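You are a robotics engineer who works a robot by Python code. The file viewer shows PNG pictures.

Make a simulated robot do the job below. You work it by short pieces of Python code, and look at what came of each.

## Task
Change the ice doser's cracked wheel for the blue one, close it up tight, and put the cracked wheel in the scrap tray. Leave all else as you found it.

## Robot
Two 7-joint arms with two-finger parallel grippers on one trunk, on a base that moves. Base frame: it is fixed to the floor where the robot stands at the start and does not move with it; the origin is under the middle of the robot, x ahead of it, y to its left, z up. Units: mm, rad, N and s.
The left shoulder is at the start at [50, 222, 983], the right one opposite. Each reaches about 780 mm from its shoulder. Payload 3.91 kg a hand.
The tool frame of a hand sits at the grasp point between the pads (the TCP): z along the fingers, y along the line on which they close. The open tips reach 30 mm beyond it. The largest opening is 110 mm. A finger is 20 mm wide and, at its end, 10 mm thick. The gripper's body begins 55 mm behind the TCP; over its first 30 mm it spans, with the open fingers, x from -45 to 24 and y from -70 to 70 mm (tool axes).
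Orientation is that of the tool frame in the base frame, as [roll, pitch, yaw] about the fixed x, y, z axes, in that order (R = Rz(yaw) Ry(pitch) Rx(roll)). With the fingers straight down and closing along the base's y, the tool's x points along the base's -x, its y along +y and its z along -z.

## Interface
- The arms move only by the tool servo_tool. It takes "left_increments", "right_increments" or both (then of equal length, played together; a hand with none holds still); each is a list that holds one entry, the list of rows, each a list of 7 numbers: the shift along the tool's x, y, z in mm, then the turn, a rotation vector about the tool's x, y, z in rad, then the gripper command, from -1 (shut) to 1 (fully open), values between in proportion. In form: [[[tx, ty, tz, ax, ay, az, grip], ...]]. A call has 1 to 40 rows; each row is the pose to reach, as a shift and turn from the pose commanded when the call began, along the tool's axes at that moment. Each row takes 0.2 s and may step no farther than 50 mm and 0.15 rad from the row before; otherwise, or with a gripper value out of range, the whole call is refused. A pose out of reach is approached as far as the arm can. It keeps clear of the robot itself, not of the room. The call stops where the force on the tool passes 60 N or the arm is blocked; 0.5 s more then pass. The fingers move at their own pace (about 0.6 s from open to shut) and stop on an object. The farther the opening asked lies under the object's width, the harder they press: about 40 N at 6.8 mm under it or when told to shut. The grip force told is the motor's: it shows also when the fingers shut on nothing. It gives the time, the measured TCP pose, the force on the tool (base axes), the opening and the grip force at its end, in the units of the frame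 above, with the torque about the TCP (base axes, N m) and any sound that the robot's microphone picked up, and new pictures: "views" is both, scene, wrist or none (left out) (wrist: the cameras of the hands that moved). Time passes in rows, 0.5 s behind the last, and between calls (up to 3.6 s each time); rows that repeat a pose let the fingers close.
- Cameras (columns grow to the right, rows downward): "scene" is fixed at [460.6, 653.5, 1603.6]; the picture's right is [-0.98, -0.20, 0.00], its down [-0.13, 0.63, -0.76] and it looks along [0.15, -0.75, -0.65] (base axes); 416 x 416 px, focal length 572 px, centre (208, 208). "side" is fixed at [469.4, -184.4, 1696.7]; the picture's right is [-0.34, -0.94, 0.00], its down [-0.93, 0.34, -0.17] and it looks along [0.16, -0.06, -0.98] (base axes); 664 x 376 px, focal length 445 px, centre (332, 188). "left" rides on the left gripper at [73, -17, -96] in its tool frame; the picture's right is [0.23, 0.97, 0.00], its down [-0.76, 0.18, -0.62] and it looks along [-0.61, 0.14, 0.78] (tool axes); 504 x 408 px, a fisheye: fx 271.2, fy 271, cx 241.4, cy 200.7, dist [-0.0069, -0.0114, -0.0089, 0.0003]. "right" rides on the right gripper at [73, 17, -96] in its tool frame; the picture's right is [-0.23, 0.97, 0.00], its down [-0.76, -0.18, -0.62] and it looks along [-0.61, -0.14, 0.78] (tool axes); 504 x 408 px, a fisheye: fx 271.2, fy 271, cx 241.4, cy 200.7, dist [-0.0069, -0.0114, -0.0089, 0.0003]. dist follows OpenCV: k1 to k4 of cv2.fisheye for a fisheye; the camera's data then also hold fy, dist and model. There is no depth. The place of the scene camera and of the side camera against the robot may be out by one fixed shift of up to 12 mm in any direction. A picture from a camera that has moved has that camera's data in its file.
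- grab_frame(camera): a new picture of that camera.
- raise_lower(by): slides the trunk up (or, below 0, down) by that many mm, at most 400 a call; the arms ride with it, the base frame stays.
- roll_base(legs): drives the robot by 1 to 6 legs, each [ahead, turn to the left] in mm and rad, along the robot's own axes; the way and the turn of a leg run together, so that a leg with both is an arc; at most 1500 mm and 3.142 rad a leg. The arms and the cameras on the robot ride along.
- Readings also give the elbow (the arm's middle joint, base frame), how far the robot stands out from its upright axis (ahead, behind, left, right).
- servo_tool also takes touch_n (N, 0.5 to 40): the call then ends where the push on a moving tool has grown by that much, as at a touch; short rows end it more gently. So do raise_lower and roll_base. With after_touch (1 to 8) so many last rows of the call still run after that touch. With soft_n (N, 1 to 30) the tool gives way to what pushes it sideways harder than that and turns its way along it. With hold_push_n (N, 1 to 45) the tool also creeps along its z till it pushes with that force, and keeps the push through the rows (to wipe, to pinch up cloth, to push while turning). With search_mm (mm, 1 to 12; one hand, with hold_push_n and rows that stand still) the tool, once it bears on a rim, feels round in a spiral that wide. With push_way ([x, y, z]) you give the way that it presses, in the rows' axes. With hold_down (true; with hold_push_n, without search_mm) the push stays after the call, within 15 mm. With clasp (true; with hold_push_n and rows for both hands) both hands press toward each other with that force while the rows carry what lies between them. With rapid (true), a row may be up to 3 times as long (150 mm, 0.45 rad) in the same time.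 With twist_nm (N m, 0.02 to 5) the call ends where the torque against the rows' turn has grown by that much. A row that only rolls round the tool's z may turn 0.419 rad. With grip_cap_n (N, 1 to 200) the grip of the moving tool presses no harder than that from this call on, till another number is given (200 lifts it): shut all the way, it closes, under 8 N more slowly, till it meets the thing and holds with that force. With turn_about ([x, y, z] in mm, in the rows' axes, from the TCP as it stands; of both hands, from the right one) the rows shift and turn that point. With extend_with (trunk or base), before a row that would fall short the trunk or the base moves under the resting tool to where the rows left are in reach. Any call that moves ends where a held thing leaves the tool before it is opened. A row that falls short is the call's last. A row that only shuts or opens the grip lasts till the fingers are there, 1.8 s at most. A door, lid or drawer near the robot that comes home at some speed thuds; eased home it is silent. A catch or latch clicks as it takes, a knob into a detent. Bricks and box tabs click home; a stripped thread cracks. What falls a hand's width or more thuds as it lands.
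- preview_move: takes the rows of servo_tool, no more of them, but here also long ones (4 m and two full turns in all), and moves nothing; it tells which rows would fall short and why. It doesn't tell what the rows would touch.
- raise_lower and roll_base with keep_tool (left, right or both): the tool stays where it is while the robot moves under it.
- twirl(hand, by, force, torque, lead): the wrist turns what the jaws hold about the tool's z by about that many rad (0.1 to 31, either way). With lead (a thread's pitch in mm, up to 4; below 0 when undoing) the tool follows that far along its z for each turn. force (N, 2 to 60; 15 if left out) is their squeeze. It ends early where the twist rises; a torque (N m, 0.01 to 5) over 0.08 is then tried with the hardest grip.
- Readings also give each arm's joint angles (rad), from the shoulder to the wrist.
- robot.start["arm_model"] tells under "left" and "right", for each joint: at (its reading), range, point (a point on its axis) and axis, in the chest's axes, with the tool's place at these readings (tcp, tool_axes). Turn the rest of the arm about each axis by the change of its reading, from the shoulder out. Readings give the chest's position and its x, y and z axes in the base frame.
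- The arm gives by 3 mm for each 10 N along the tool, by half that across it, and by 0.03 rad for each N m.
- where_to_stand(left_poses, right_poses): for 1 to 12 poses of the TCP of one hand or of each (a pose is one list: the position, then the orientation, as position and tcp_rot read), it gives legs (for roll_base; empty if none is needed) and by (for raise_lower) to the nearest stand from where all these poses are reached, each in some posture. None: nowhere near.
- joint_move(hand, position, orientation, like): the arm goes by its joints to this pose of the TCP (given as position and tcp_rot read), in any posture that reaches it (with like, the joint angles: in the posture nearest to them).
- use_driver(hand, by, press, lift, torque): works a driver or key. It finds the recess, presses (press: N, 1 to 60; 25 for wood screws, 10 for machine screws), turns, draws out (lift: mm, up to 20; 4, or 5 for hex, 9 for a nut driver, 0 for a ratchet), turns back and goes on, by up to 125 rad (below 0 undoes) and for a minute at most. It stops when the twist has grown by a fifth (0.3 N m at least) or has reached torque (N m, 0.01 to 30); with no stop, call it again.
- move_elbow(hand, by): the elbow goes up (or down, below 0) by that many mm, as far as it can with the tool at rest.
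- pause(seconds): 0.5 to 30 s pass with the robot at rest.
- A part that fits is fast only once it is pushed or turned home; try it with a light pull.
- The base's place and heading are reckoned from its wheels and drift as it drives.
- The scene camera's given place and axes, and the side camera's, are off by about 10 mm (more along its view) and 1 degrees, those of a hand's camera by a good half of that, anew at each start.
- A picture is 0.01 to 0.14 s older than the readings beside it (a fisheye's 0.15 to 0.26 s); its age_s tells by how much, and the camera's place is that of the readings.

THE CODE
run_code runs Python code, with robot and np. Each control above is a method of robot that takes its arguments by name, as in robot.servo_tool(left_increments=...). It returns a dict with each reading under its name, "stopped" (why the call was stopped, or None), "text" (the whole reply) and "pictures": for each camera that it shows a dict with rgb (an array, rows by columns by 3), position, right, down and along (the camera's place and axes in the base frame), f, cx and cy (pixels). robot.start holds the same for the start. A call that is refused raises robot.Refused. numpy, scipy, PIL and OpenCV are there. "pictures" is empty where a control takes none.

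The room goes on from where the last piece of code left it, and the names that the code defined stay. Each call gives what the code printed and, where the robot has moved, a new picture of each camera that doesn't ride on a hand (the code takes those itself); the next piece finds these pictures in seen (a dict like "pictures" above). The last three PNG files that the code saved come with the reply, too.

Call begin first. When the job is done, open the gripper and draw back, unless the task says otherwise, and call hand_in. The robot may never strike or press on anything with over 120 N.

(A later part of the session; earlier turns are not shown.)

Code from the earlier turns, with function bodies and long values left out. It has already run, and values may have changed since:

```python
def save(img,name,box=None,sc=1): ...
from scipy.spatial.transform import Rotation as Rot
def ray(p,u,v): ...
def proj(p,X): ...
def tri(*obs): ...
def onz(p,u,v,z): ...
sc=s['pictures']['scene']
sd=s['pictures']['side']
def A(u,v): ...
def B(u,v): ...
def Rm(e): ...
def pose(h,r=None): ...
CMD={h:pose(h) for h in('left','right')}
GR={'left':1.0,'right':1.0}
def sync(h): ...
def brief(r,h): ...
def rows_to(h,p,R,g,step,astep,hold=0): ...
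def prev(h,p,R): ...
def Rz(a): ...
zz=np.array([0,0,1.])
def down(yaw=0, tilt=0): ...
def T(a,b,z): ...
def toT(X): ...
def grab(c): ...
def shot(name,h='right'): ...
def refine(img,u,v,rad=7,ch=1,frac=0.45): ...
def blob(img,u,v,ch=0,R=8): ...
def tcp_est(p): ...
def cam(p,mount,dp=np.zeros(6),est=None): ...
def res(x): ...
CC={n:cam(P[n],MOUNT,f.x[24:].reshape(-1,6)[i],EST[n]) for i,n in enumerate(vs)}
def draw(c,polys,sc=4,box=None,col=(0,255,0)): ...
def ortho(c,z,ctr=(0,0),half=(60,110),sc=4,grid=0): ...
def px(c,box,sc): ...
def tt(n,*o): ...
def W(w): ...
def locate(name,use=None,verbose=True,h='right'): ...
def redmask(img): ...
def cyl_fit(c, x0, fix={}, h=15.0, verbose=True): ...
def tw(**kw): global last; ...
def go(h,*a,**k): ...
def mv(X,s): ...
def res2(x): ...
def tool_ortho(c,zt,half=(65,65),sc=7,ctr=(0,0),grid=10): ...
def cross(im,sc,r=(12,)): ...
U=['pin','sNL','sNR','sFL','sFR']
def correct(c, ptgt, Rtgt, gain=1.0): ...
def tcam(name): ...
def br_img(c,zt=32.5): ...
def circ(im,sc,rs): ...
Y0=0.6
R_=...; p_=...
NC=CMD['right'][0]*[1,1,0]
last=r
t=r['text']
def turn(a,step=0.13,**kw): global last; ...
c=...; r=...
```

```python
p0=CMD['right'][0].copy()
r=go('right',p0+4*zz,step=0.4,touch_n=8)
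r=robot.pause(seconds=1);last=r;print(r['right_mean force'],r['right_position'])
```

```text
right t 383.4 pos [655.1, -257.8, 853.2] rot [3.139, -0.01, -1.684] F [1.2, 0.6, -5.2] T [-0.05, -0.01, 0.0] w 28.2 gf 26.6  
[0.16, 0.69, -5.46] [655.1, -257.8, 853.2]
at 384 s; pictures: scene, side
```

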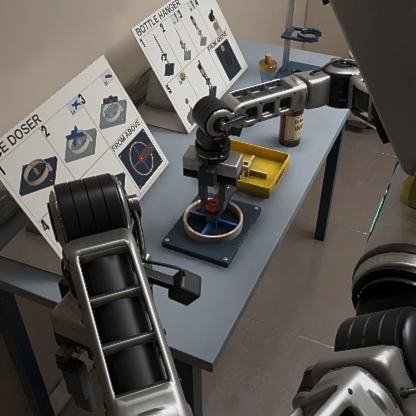

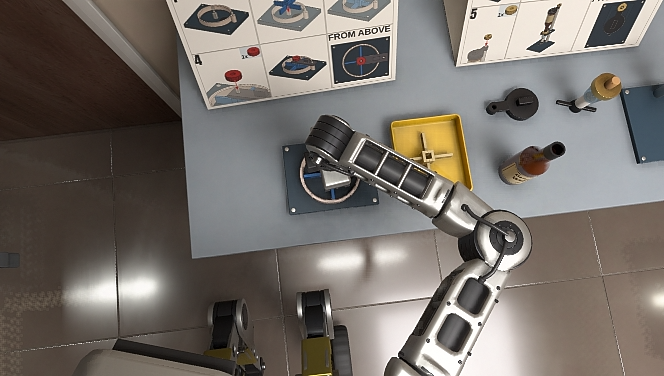

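```python
go('right',CMD['right'][0]-1.8*zz,step=1,hold=1)
go('right',g=W(42),hold=3)
sync('right')
r=turn(-3.03,step=0.14)
c=locate('m8',use=U)
p_,R_=correct(c,T(0,0,851.5),down(-np.pi/2),0.9);go('right',p_,R_,hold=3)
c=locate('m9',use=U);save(c['rgb'],'a.png',None,2)
```

```text
right t 385.1 pos [655.1, -257.8, 853.2] rot [3.139, -0.01, -1.684] F [-0.1, 0.3, -3.6] T [-0.03, -0.01, -0.03] w 28.2 gf 26.4  
right t 386.3 pos [655.1, -257.8, 853.2] rot [3.139, -0.01, -1.684] F [0.3, 0.3, -0.3] T [0.0, -0.03, -0.01] w 42.3 gf 0.1  
right t 391.1 pos [654.7, -257.6, 853.6] rot [3.141, 0.007, 1.35] F [0.3, 0.9, -0.1] T [0.01, -0.01, 0.01] w 42.3 gf 0.1  
    [] -0.627
m8 feat [] TCP [  0.2  -0.6 853.5] tip [  0.2  -0.8 828.5] cmd [  0.1  -0.9 853.6] dR [ 0.0002  0.0001 -0.0006]
right t 391.9 pos [654.6, -258.0, 851.5] rot [-3.141, 0.001, 1.339] F [0.3, -0.6, 0.3] T [0.04, -0.01, 0.01] w 42.3 gf 0.1  
m9 feat [('pin', 0.1), ('sNL', 0.0)] TCP [ -0.2  -0.4 851.4] tip [ -0.3  -0.4 826.4] cmd [ -0.1  -0.3 851.8] dR [ 0.0003  0.001  -0.0046]
at 392 s; pictures: scene, side, a.png
```

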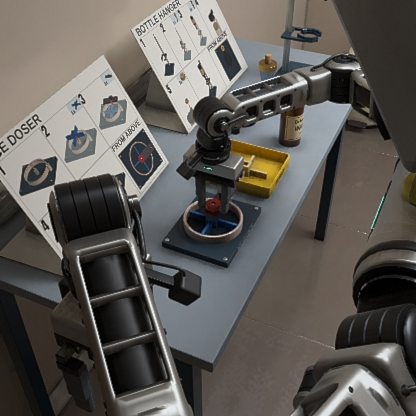

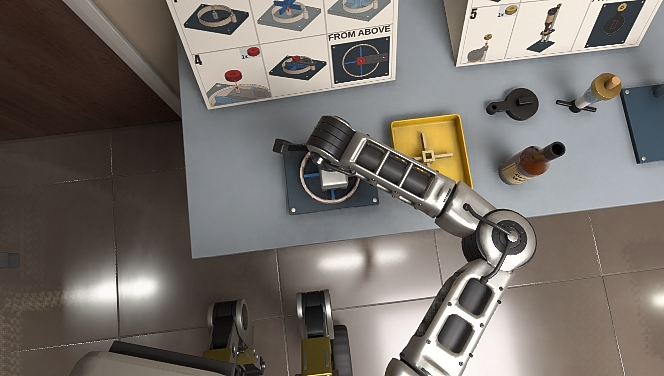

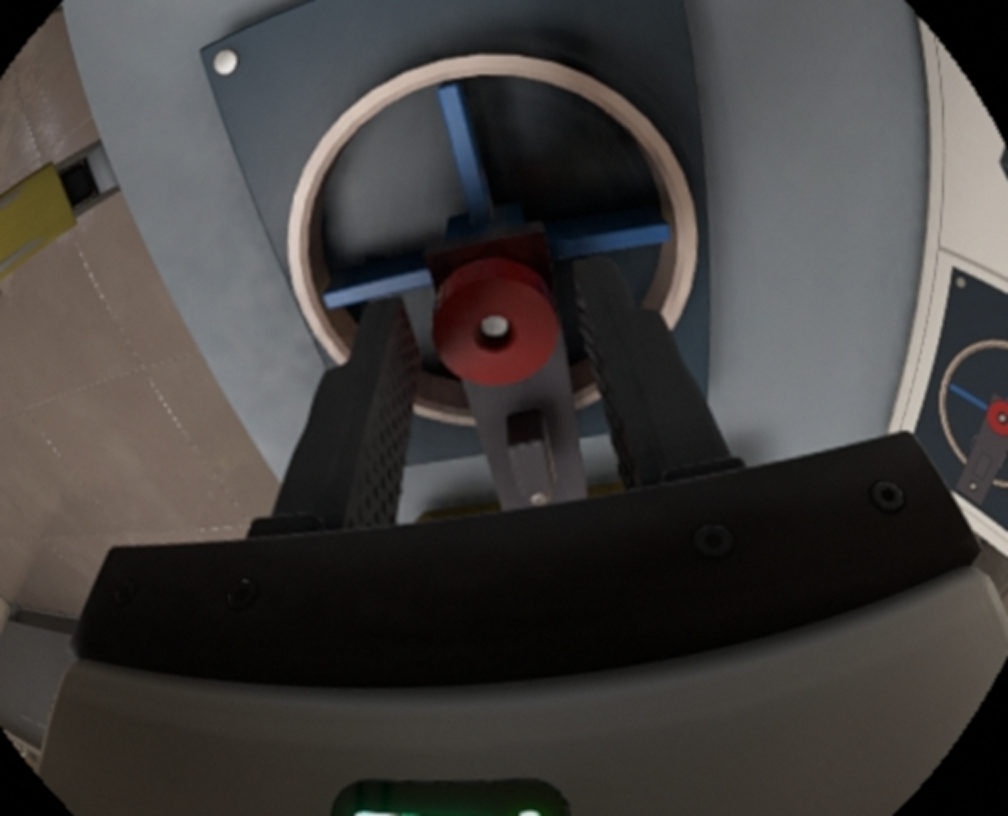

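```python
r=tw(by=28,force=15,lead=1.25)
c=locate('m10',use=U);save(c['rgb'],'a.png',(120,60,380,280),4)
```

```text
right t 454.7 pos [655.2, -257.7, 847.9] rot [-3.133, -0.006, -1.977] F [0.7, -0.3, 0.9] T [0.0, 0.01, 0.0] w 44.4 gf 0.0  
fingers rolled: 19.024
strokes: 7 elbow [417.6, -410.3, 974.2]
m10 feat [('pin', 0.1), ('sNL', 0.1), ('sFL', 0.3), ('sFR', 0.1)] TCP [  0.1  -0.1 846.6] tip [  0.2  -0.3 821.6] cmd [  0.6  -0.9 847.9] dR [0.0002 0.0008 0.0004]
at 455 s; pictures: scene, side, a.png
```

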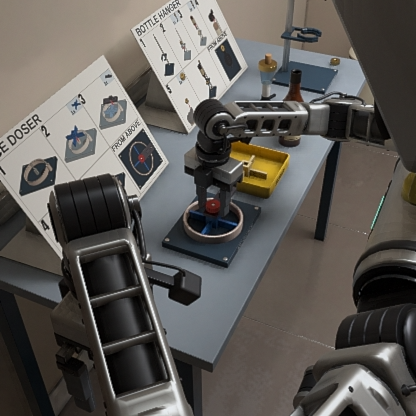

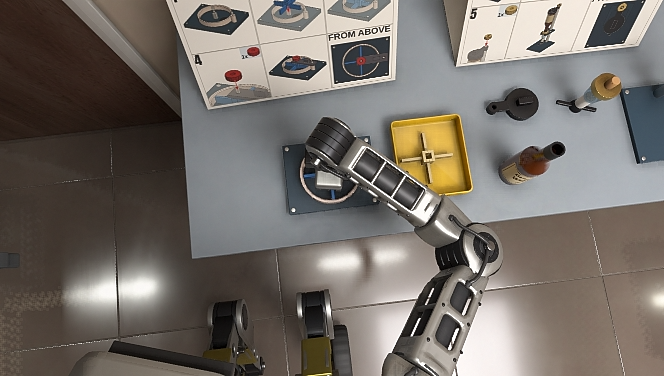

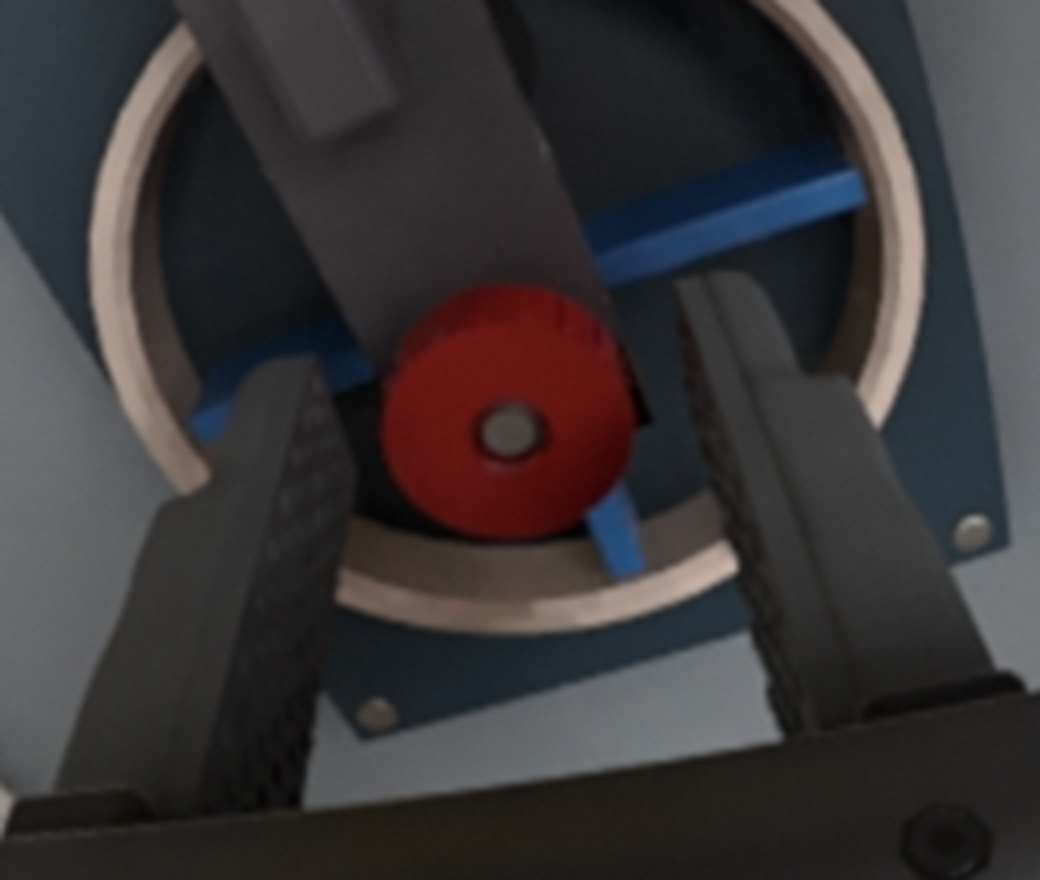

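```python
r=robot.move_elbow(hand='right',by=130);last=r;print(r['right_elbow'],r['right_joint angles'])
GR['right']=W(44.4);sync('right')
yaw_now=Rot.from_matrix(CMD['right'][1]@down(0).T).as_rotvec()[2];print(yaw_now)
r=turn(-4.5,step=0.14)
c=locate('m11',use=U+['shaft'])
yaw_now=Rot.from_matrix(c['T'][1]@down(0).T).as_rotvec()[2];print(yaw_now)
p_,R_=correct(c,T(0,0,846.3),down(yaw_now),0.9);go('right',p_,R_,hold=3)
c=locate('m12',use=U+['shaft'])
go('right',g=-1,hold=5,grip_cap_n=200)
```

```text
[434.9, -429.2, 1104.2] [1.662, 0.764, -1.859, 1.749, -1.555, 1.34, 2.712]
1.3895647717202104
right t 463.4 pos [654.8, -257.9, 847.4] rot [-3.141, 0.005, 2.528] F [-0.1, -0.2, 0.1] T [-0.02, 0.01, 0.0] w 44.4 gf 0.0  
    [] -1.798
m11 feat [('sFL', 3.8), ('shaft', 0.2)] TCP [  0.8  -1.3 844.3] tip [  0.9  -1.4 819.3] cmd [  0.2  -1.1 847.4] dR [-0.0013  0.0004 -0.0017]
-0.39029568618947563
right t 464.2 pos [655.2, -255.6, 847.4] rot [-3.139, 0.005, 2.523] F [0.1, 0.2, -0.5] T [0.01, 0.03, 0.02] w 44.4 gf 0.0  
m12 feat [('sNR', 0.2), ('sFL', 0.2), ('sFR', 0.0), ('shaft', 0.3)] TCP [ -0.8   0.2 848.1] tip [ -0.8   0.1 823.1] cmd [ -0.5   0.  849.2] dR [-0.0051 -0.0002 -0.0019]
right t 465.8 pos [655.1, -255.6, 847.3] rot [-3.139, 0.005, 2.523] F [-0.1, 0.8, -0.2] T [0.01, 0.0, -0.02] w 28.9 gf 40.5
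at 466 s; pictures: scene, side
```

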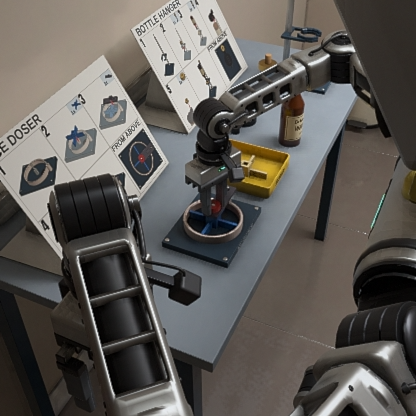

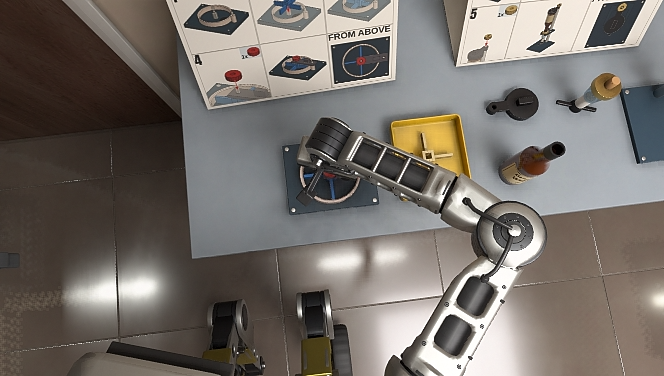

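```python
r=turn(2.4,step=0.06,twist_nm=0.12)
if not r['stopped']: r=turn(1.8,step=0.05,twist_nm=0.12)
```

```text
right t 468.5 pos [655.7, -255.2, 847.2] rot [-3.136, 0.003, 1.924] F [-1.5, -0.7, 0.3] T [-0.02, 0.01, -0.1] w 28.9 gf 40.2 STOP stopped in row 11 (right hand): the torque grew by the amount asked; the commanded pose is now the measured one
    ['stopped in row 11 (right hand): the torque grew by the amount asked; the commanded pose is now the measured one'] -1.19
at 469 s; pictures: scene, side
```

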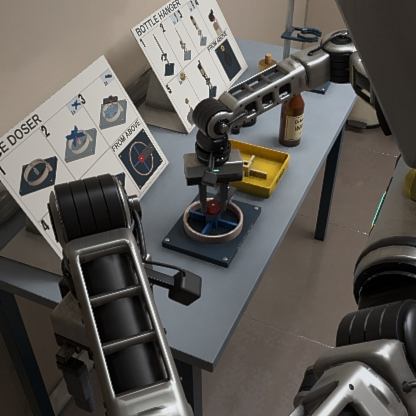

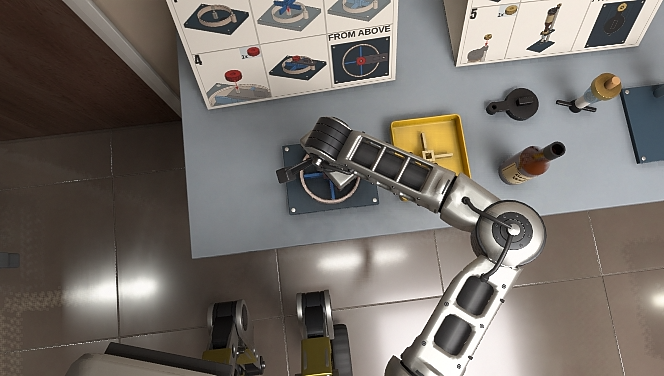

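```python
def nudge(a):
    global last
    rows=[[0,0,0,0,0,a*i/3,-1] for i in(1,2,3,3,3)]
    r=robot.servo_tool(right_increments=[rows]);last=r;sync('right')
    t=r['text'];print(r['right_tcp_rot'][2],r['right_torque'],r['right_force'],r['right_gripper_width'],t[t.find('chest axes'):].split('\n',1)[1:])
    return r
for i in range(14):
    r=nudge(0.06)
    if r['right_torque'][2]>0.29 or r['stopped']:break
```

```text
1.876 [0.01, 0.01, 0.17] [0.2, -0.3, -0.1] 28.9 []
1.817 [0.0, -0.01, 0.2] [-0.2, 0.0, 0.4] 28.9 []
1.759 [0.03, 0.02, 0.2] [0.2, 0.8, -0.2] 28.9 []
1.704 [0.02, 0.02, 0.27] [-0.7, -0.4, 0.4] 28.9 []
1.639 [0.01, 0.05, 0.27] [-0.4, 0.7, -0.8] 28.9 []
1.579 [0.0, -0.03, 0.54] [-0.1, -0.2, -0.5] 28.9 []
at 475 s; pictures: scene, side
```

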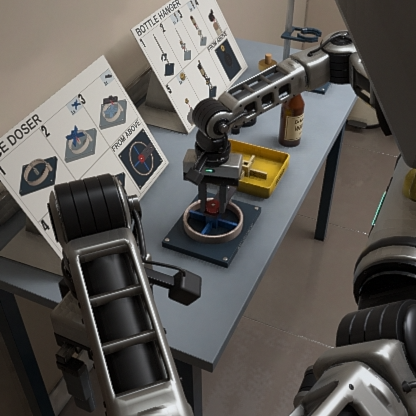

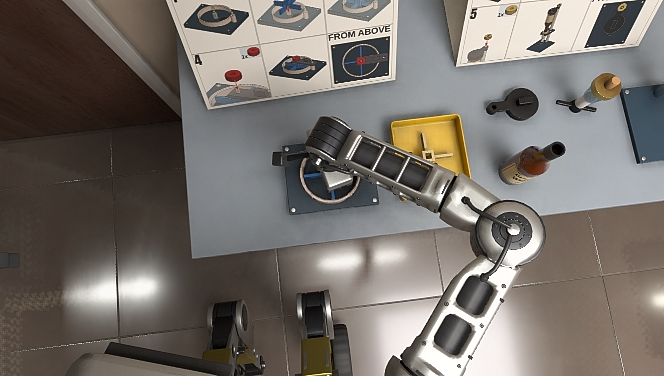

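```python
go('right',g=W(44),hold=3)
sync('right')
go('right',T(0,0,890),step=6,q=True)
go('right',T(0,0,910),down(0),g=1,hold=3,q=True)
c=locate('f0')
go('right',T(10,0,900),down(0,0.6),hold=3,q=True)
c1=locate('f1')
save(np.vstack([draw(CC['c1'],[],4,(60,0,340,130)),draw(c1,[],4,(60,0,340,130))]),'a.png')
save(np.vstack([draw(CC['c0'],[],3,(0,0,504,250)),draw(c,[],3,(0,0,504,250))]),'b.png')
cyl_fit(c,[0,0,828,15.5,15],{0:0,1:0});cyl_fit(c1,[0,0,828,15.5,15],{0:0,1:0})
```

```text
right t 476.3 pos [654.9, -256.1, 849.4] rot [-3.137, 0.001, 1.572] F [0.0, 0.0, -0.7] T [0.03, 0.01, -0.01] w 43.4 gf 0.0  
f0 feat [('pin', 0.1), ('sNL', 0.1), ('sNR', 0.0), ('sFL', 0.2), ('sFR', 0.0), ('shaft', 0.2)] TCP [ -0.3   0.2 908.6] tip [ -0.3   0.2 883.6] cmd [  0.   0. 910.] dR [-0.0019 -0.0009 -0.0032]
f1 feat [('pin', 0.2), ('sFL', 0.0), ('sFR', 0.1), ('shaft', 0.0)] TCP [  9.1   0.8 899.5] tip [ 23.3   0.9 878.9] cmd [ 10.   0. 900.] dR [-0.0002 -0.0009  0.0009]
nut [  0.     0.   829.18  16.37   8.07] rms 0.44
nut [  0.     0.   829.33  15.69  11.71] rms 0.55
at 484 s; pictures: scene, side, a.png, b.png
```

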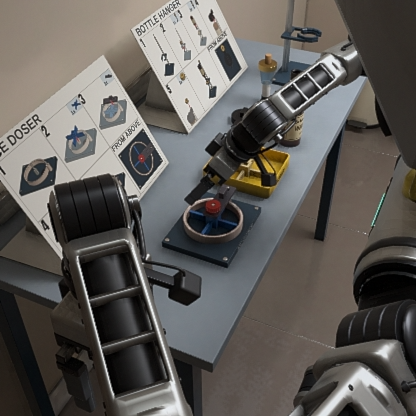

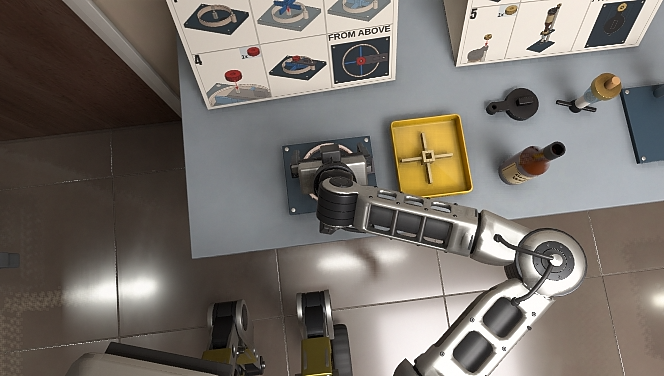

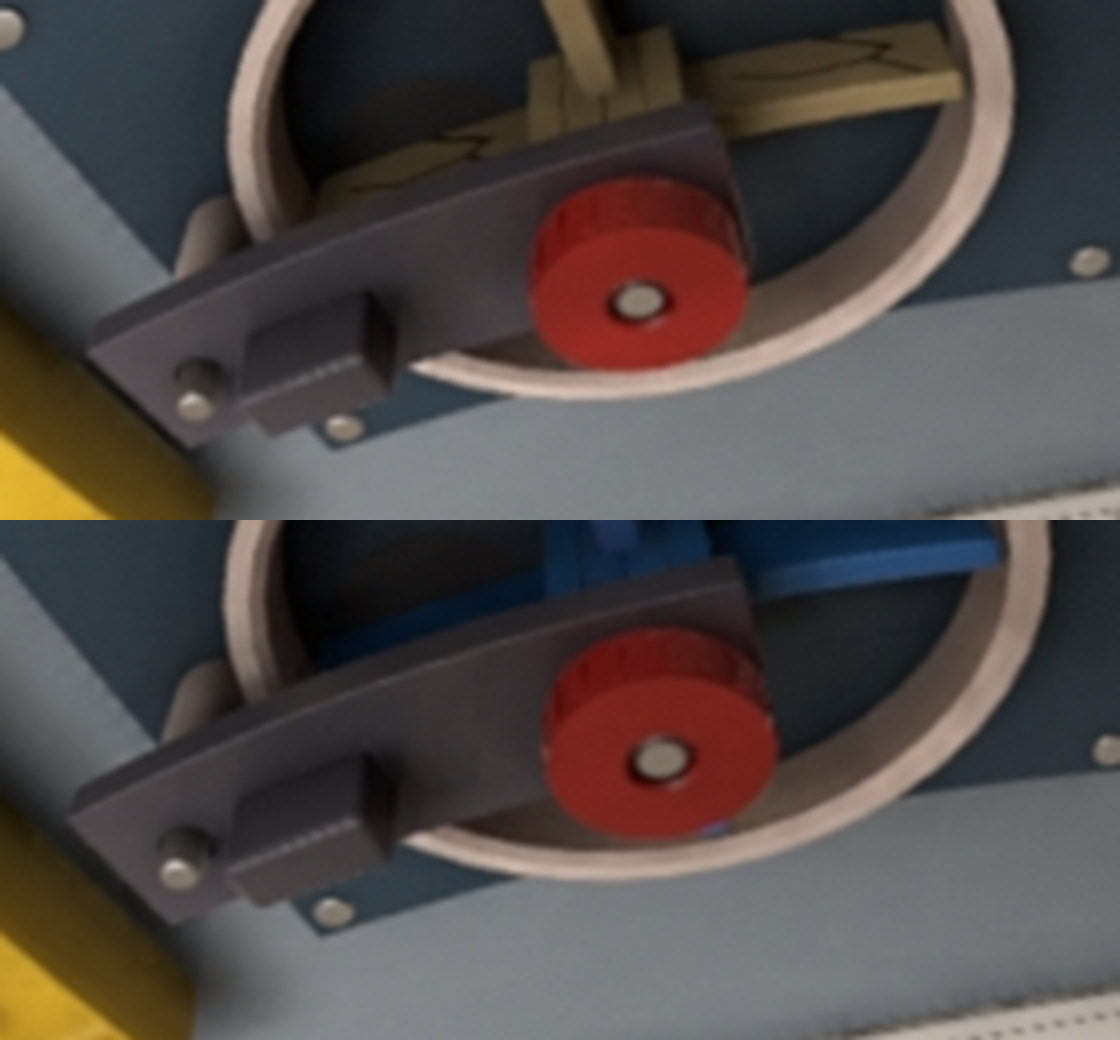

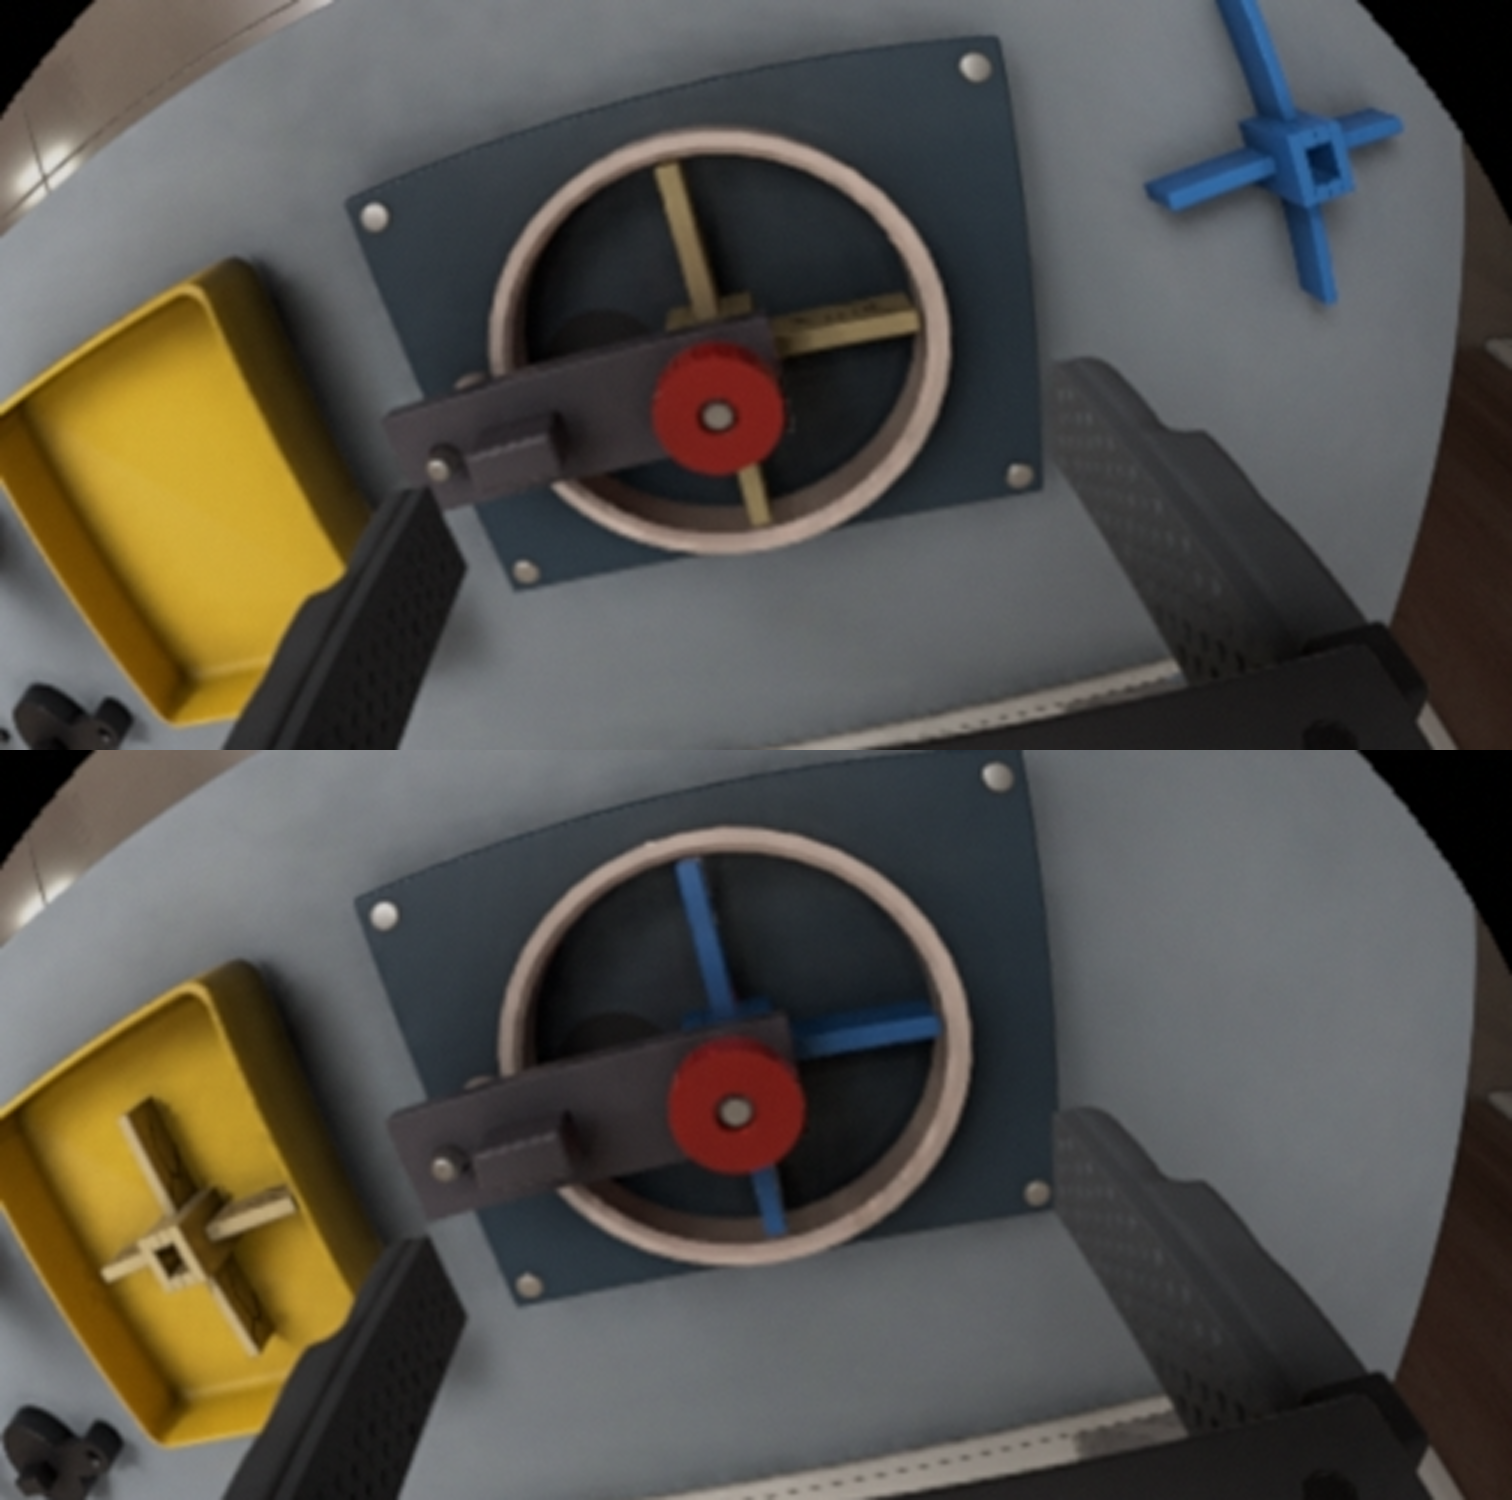

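```python
go('right',T(-20,0,980),down(0),q=True)
go('right',T(-120,-20,1080),down(0))
r=robot.roll_base(legs=[[-220,0]]);last=r
print(r['stopped'],r['right_gripper_width'],r['left_gripper_width'])
a=grab('side');b=grab('scene')
save(np.vstack([sd['rgb'][:290],a['rgb'][:290]]),'a.png',None,2)
save(np.hstack([sc['rgb'],b['rgb']]),'b.png',None,1.8)
```

```text
right t 486.6 pos [533.0, -249.1, 1079.6] rot [-3.138, 0.003, 2.915] F [0.1, 1.0, -0.5] T [0.02, 0.01, -0.01] w 110.0 gf 0.0  
None 110.0 110.2
at 489 s; pictures: scene, side, a.png, b.png
```

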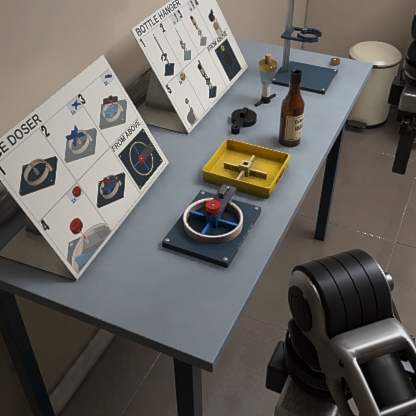

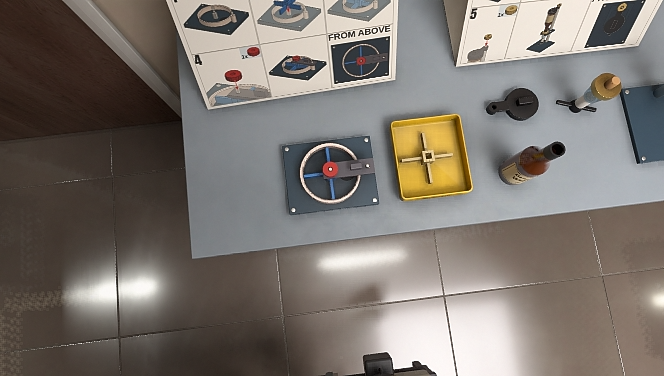

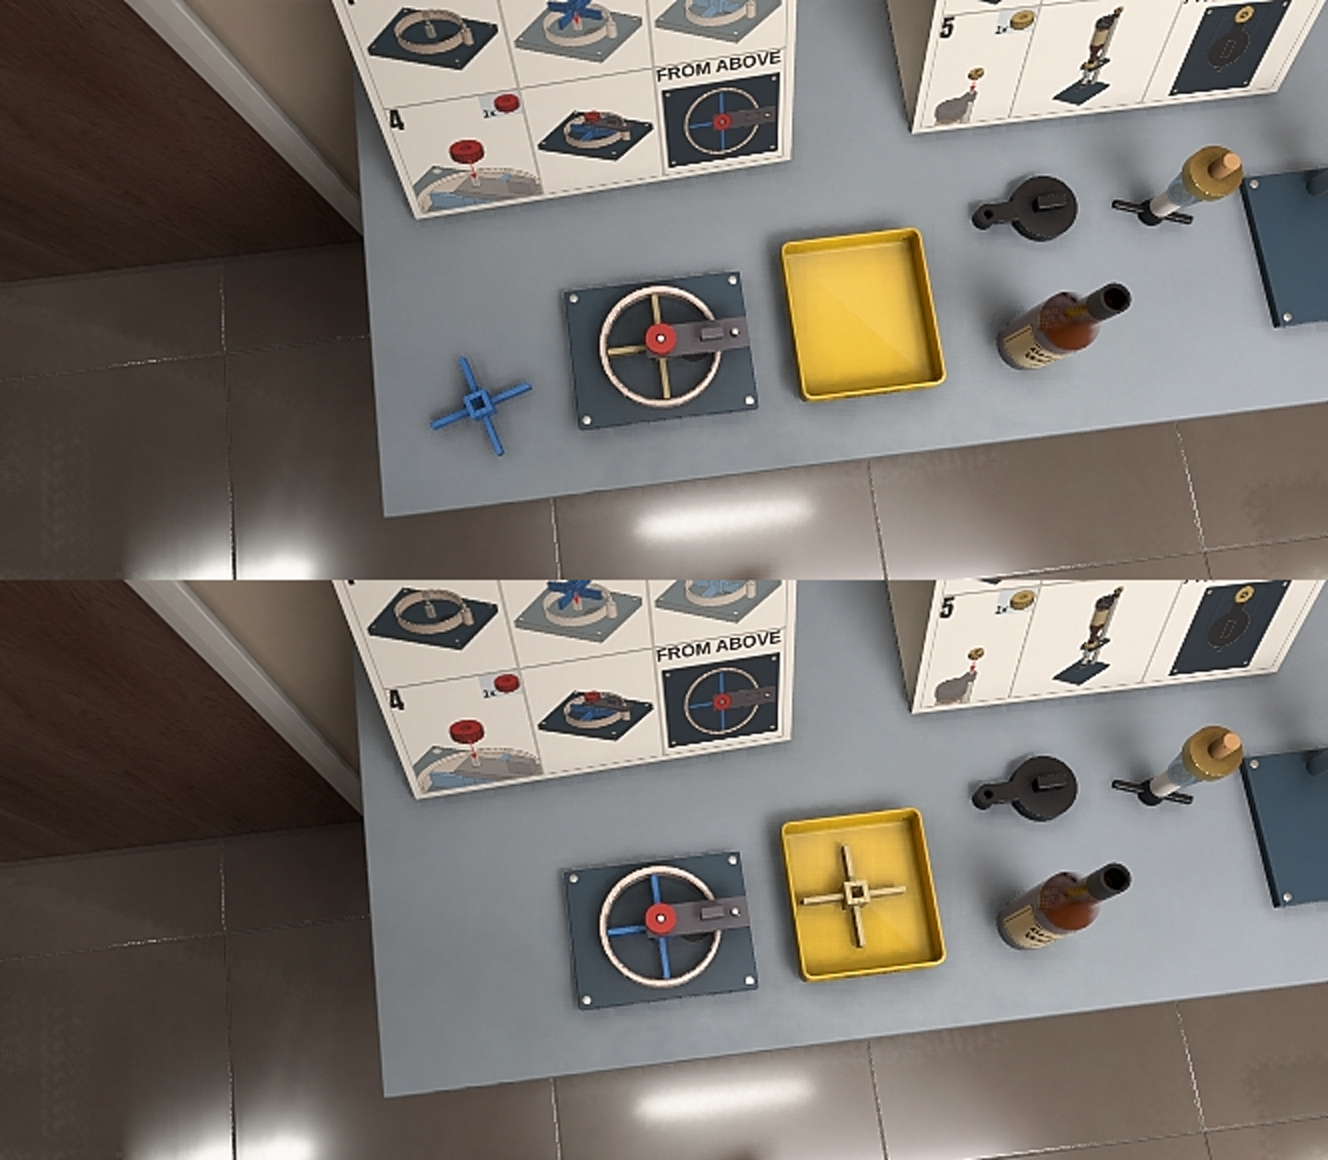

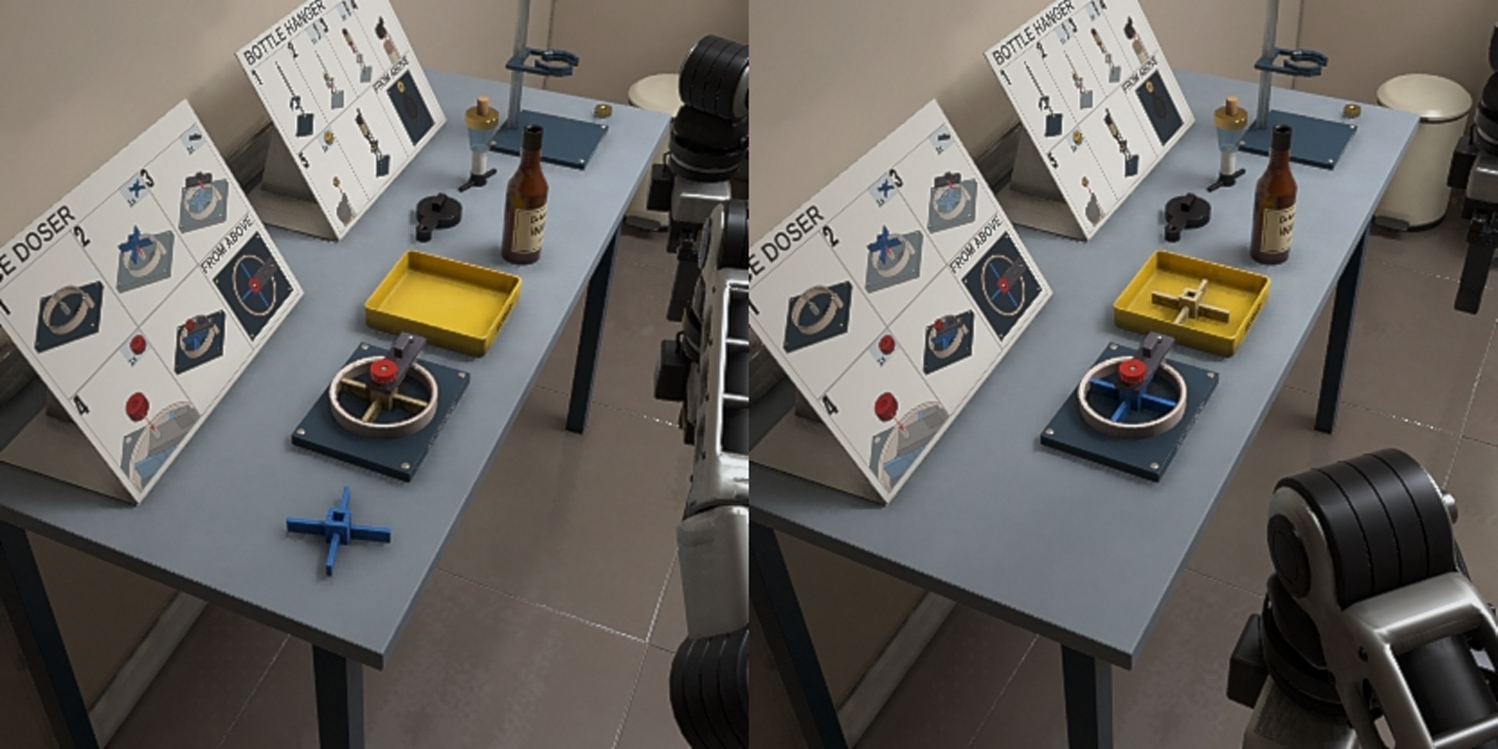

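Request:
hand_in()

```text
Handed in.
```

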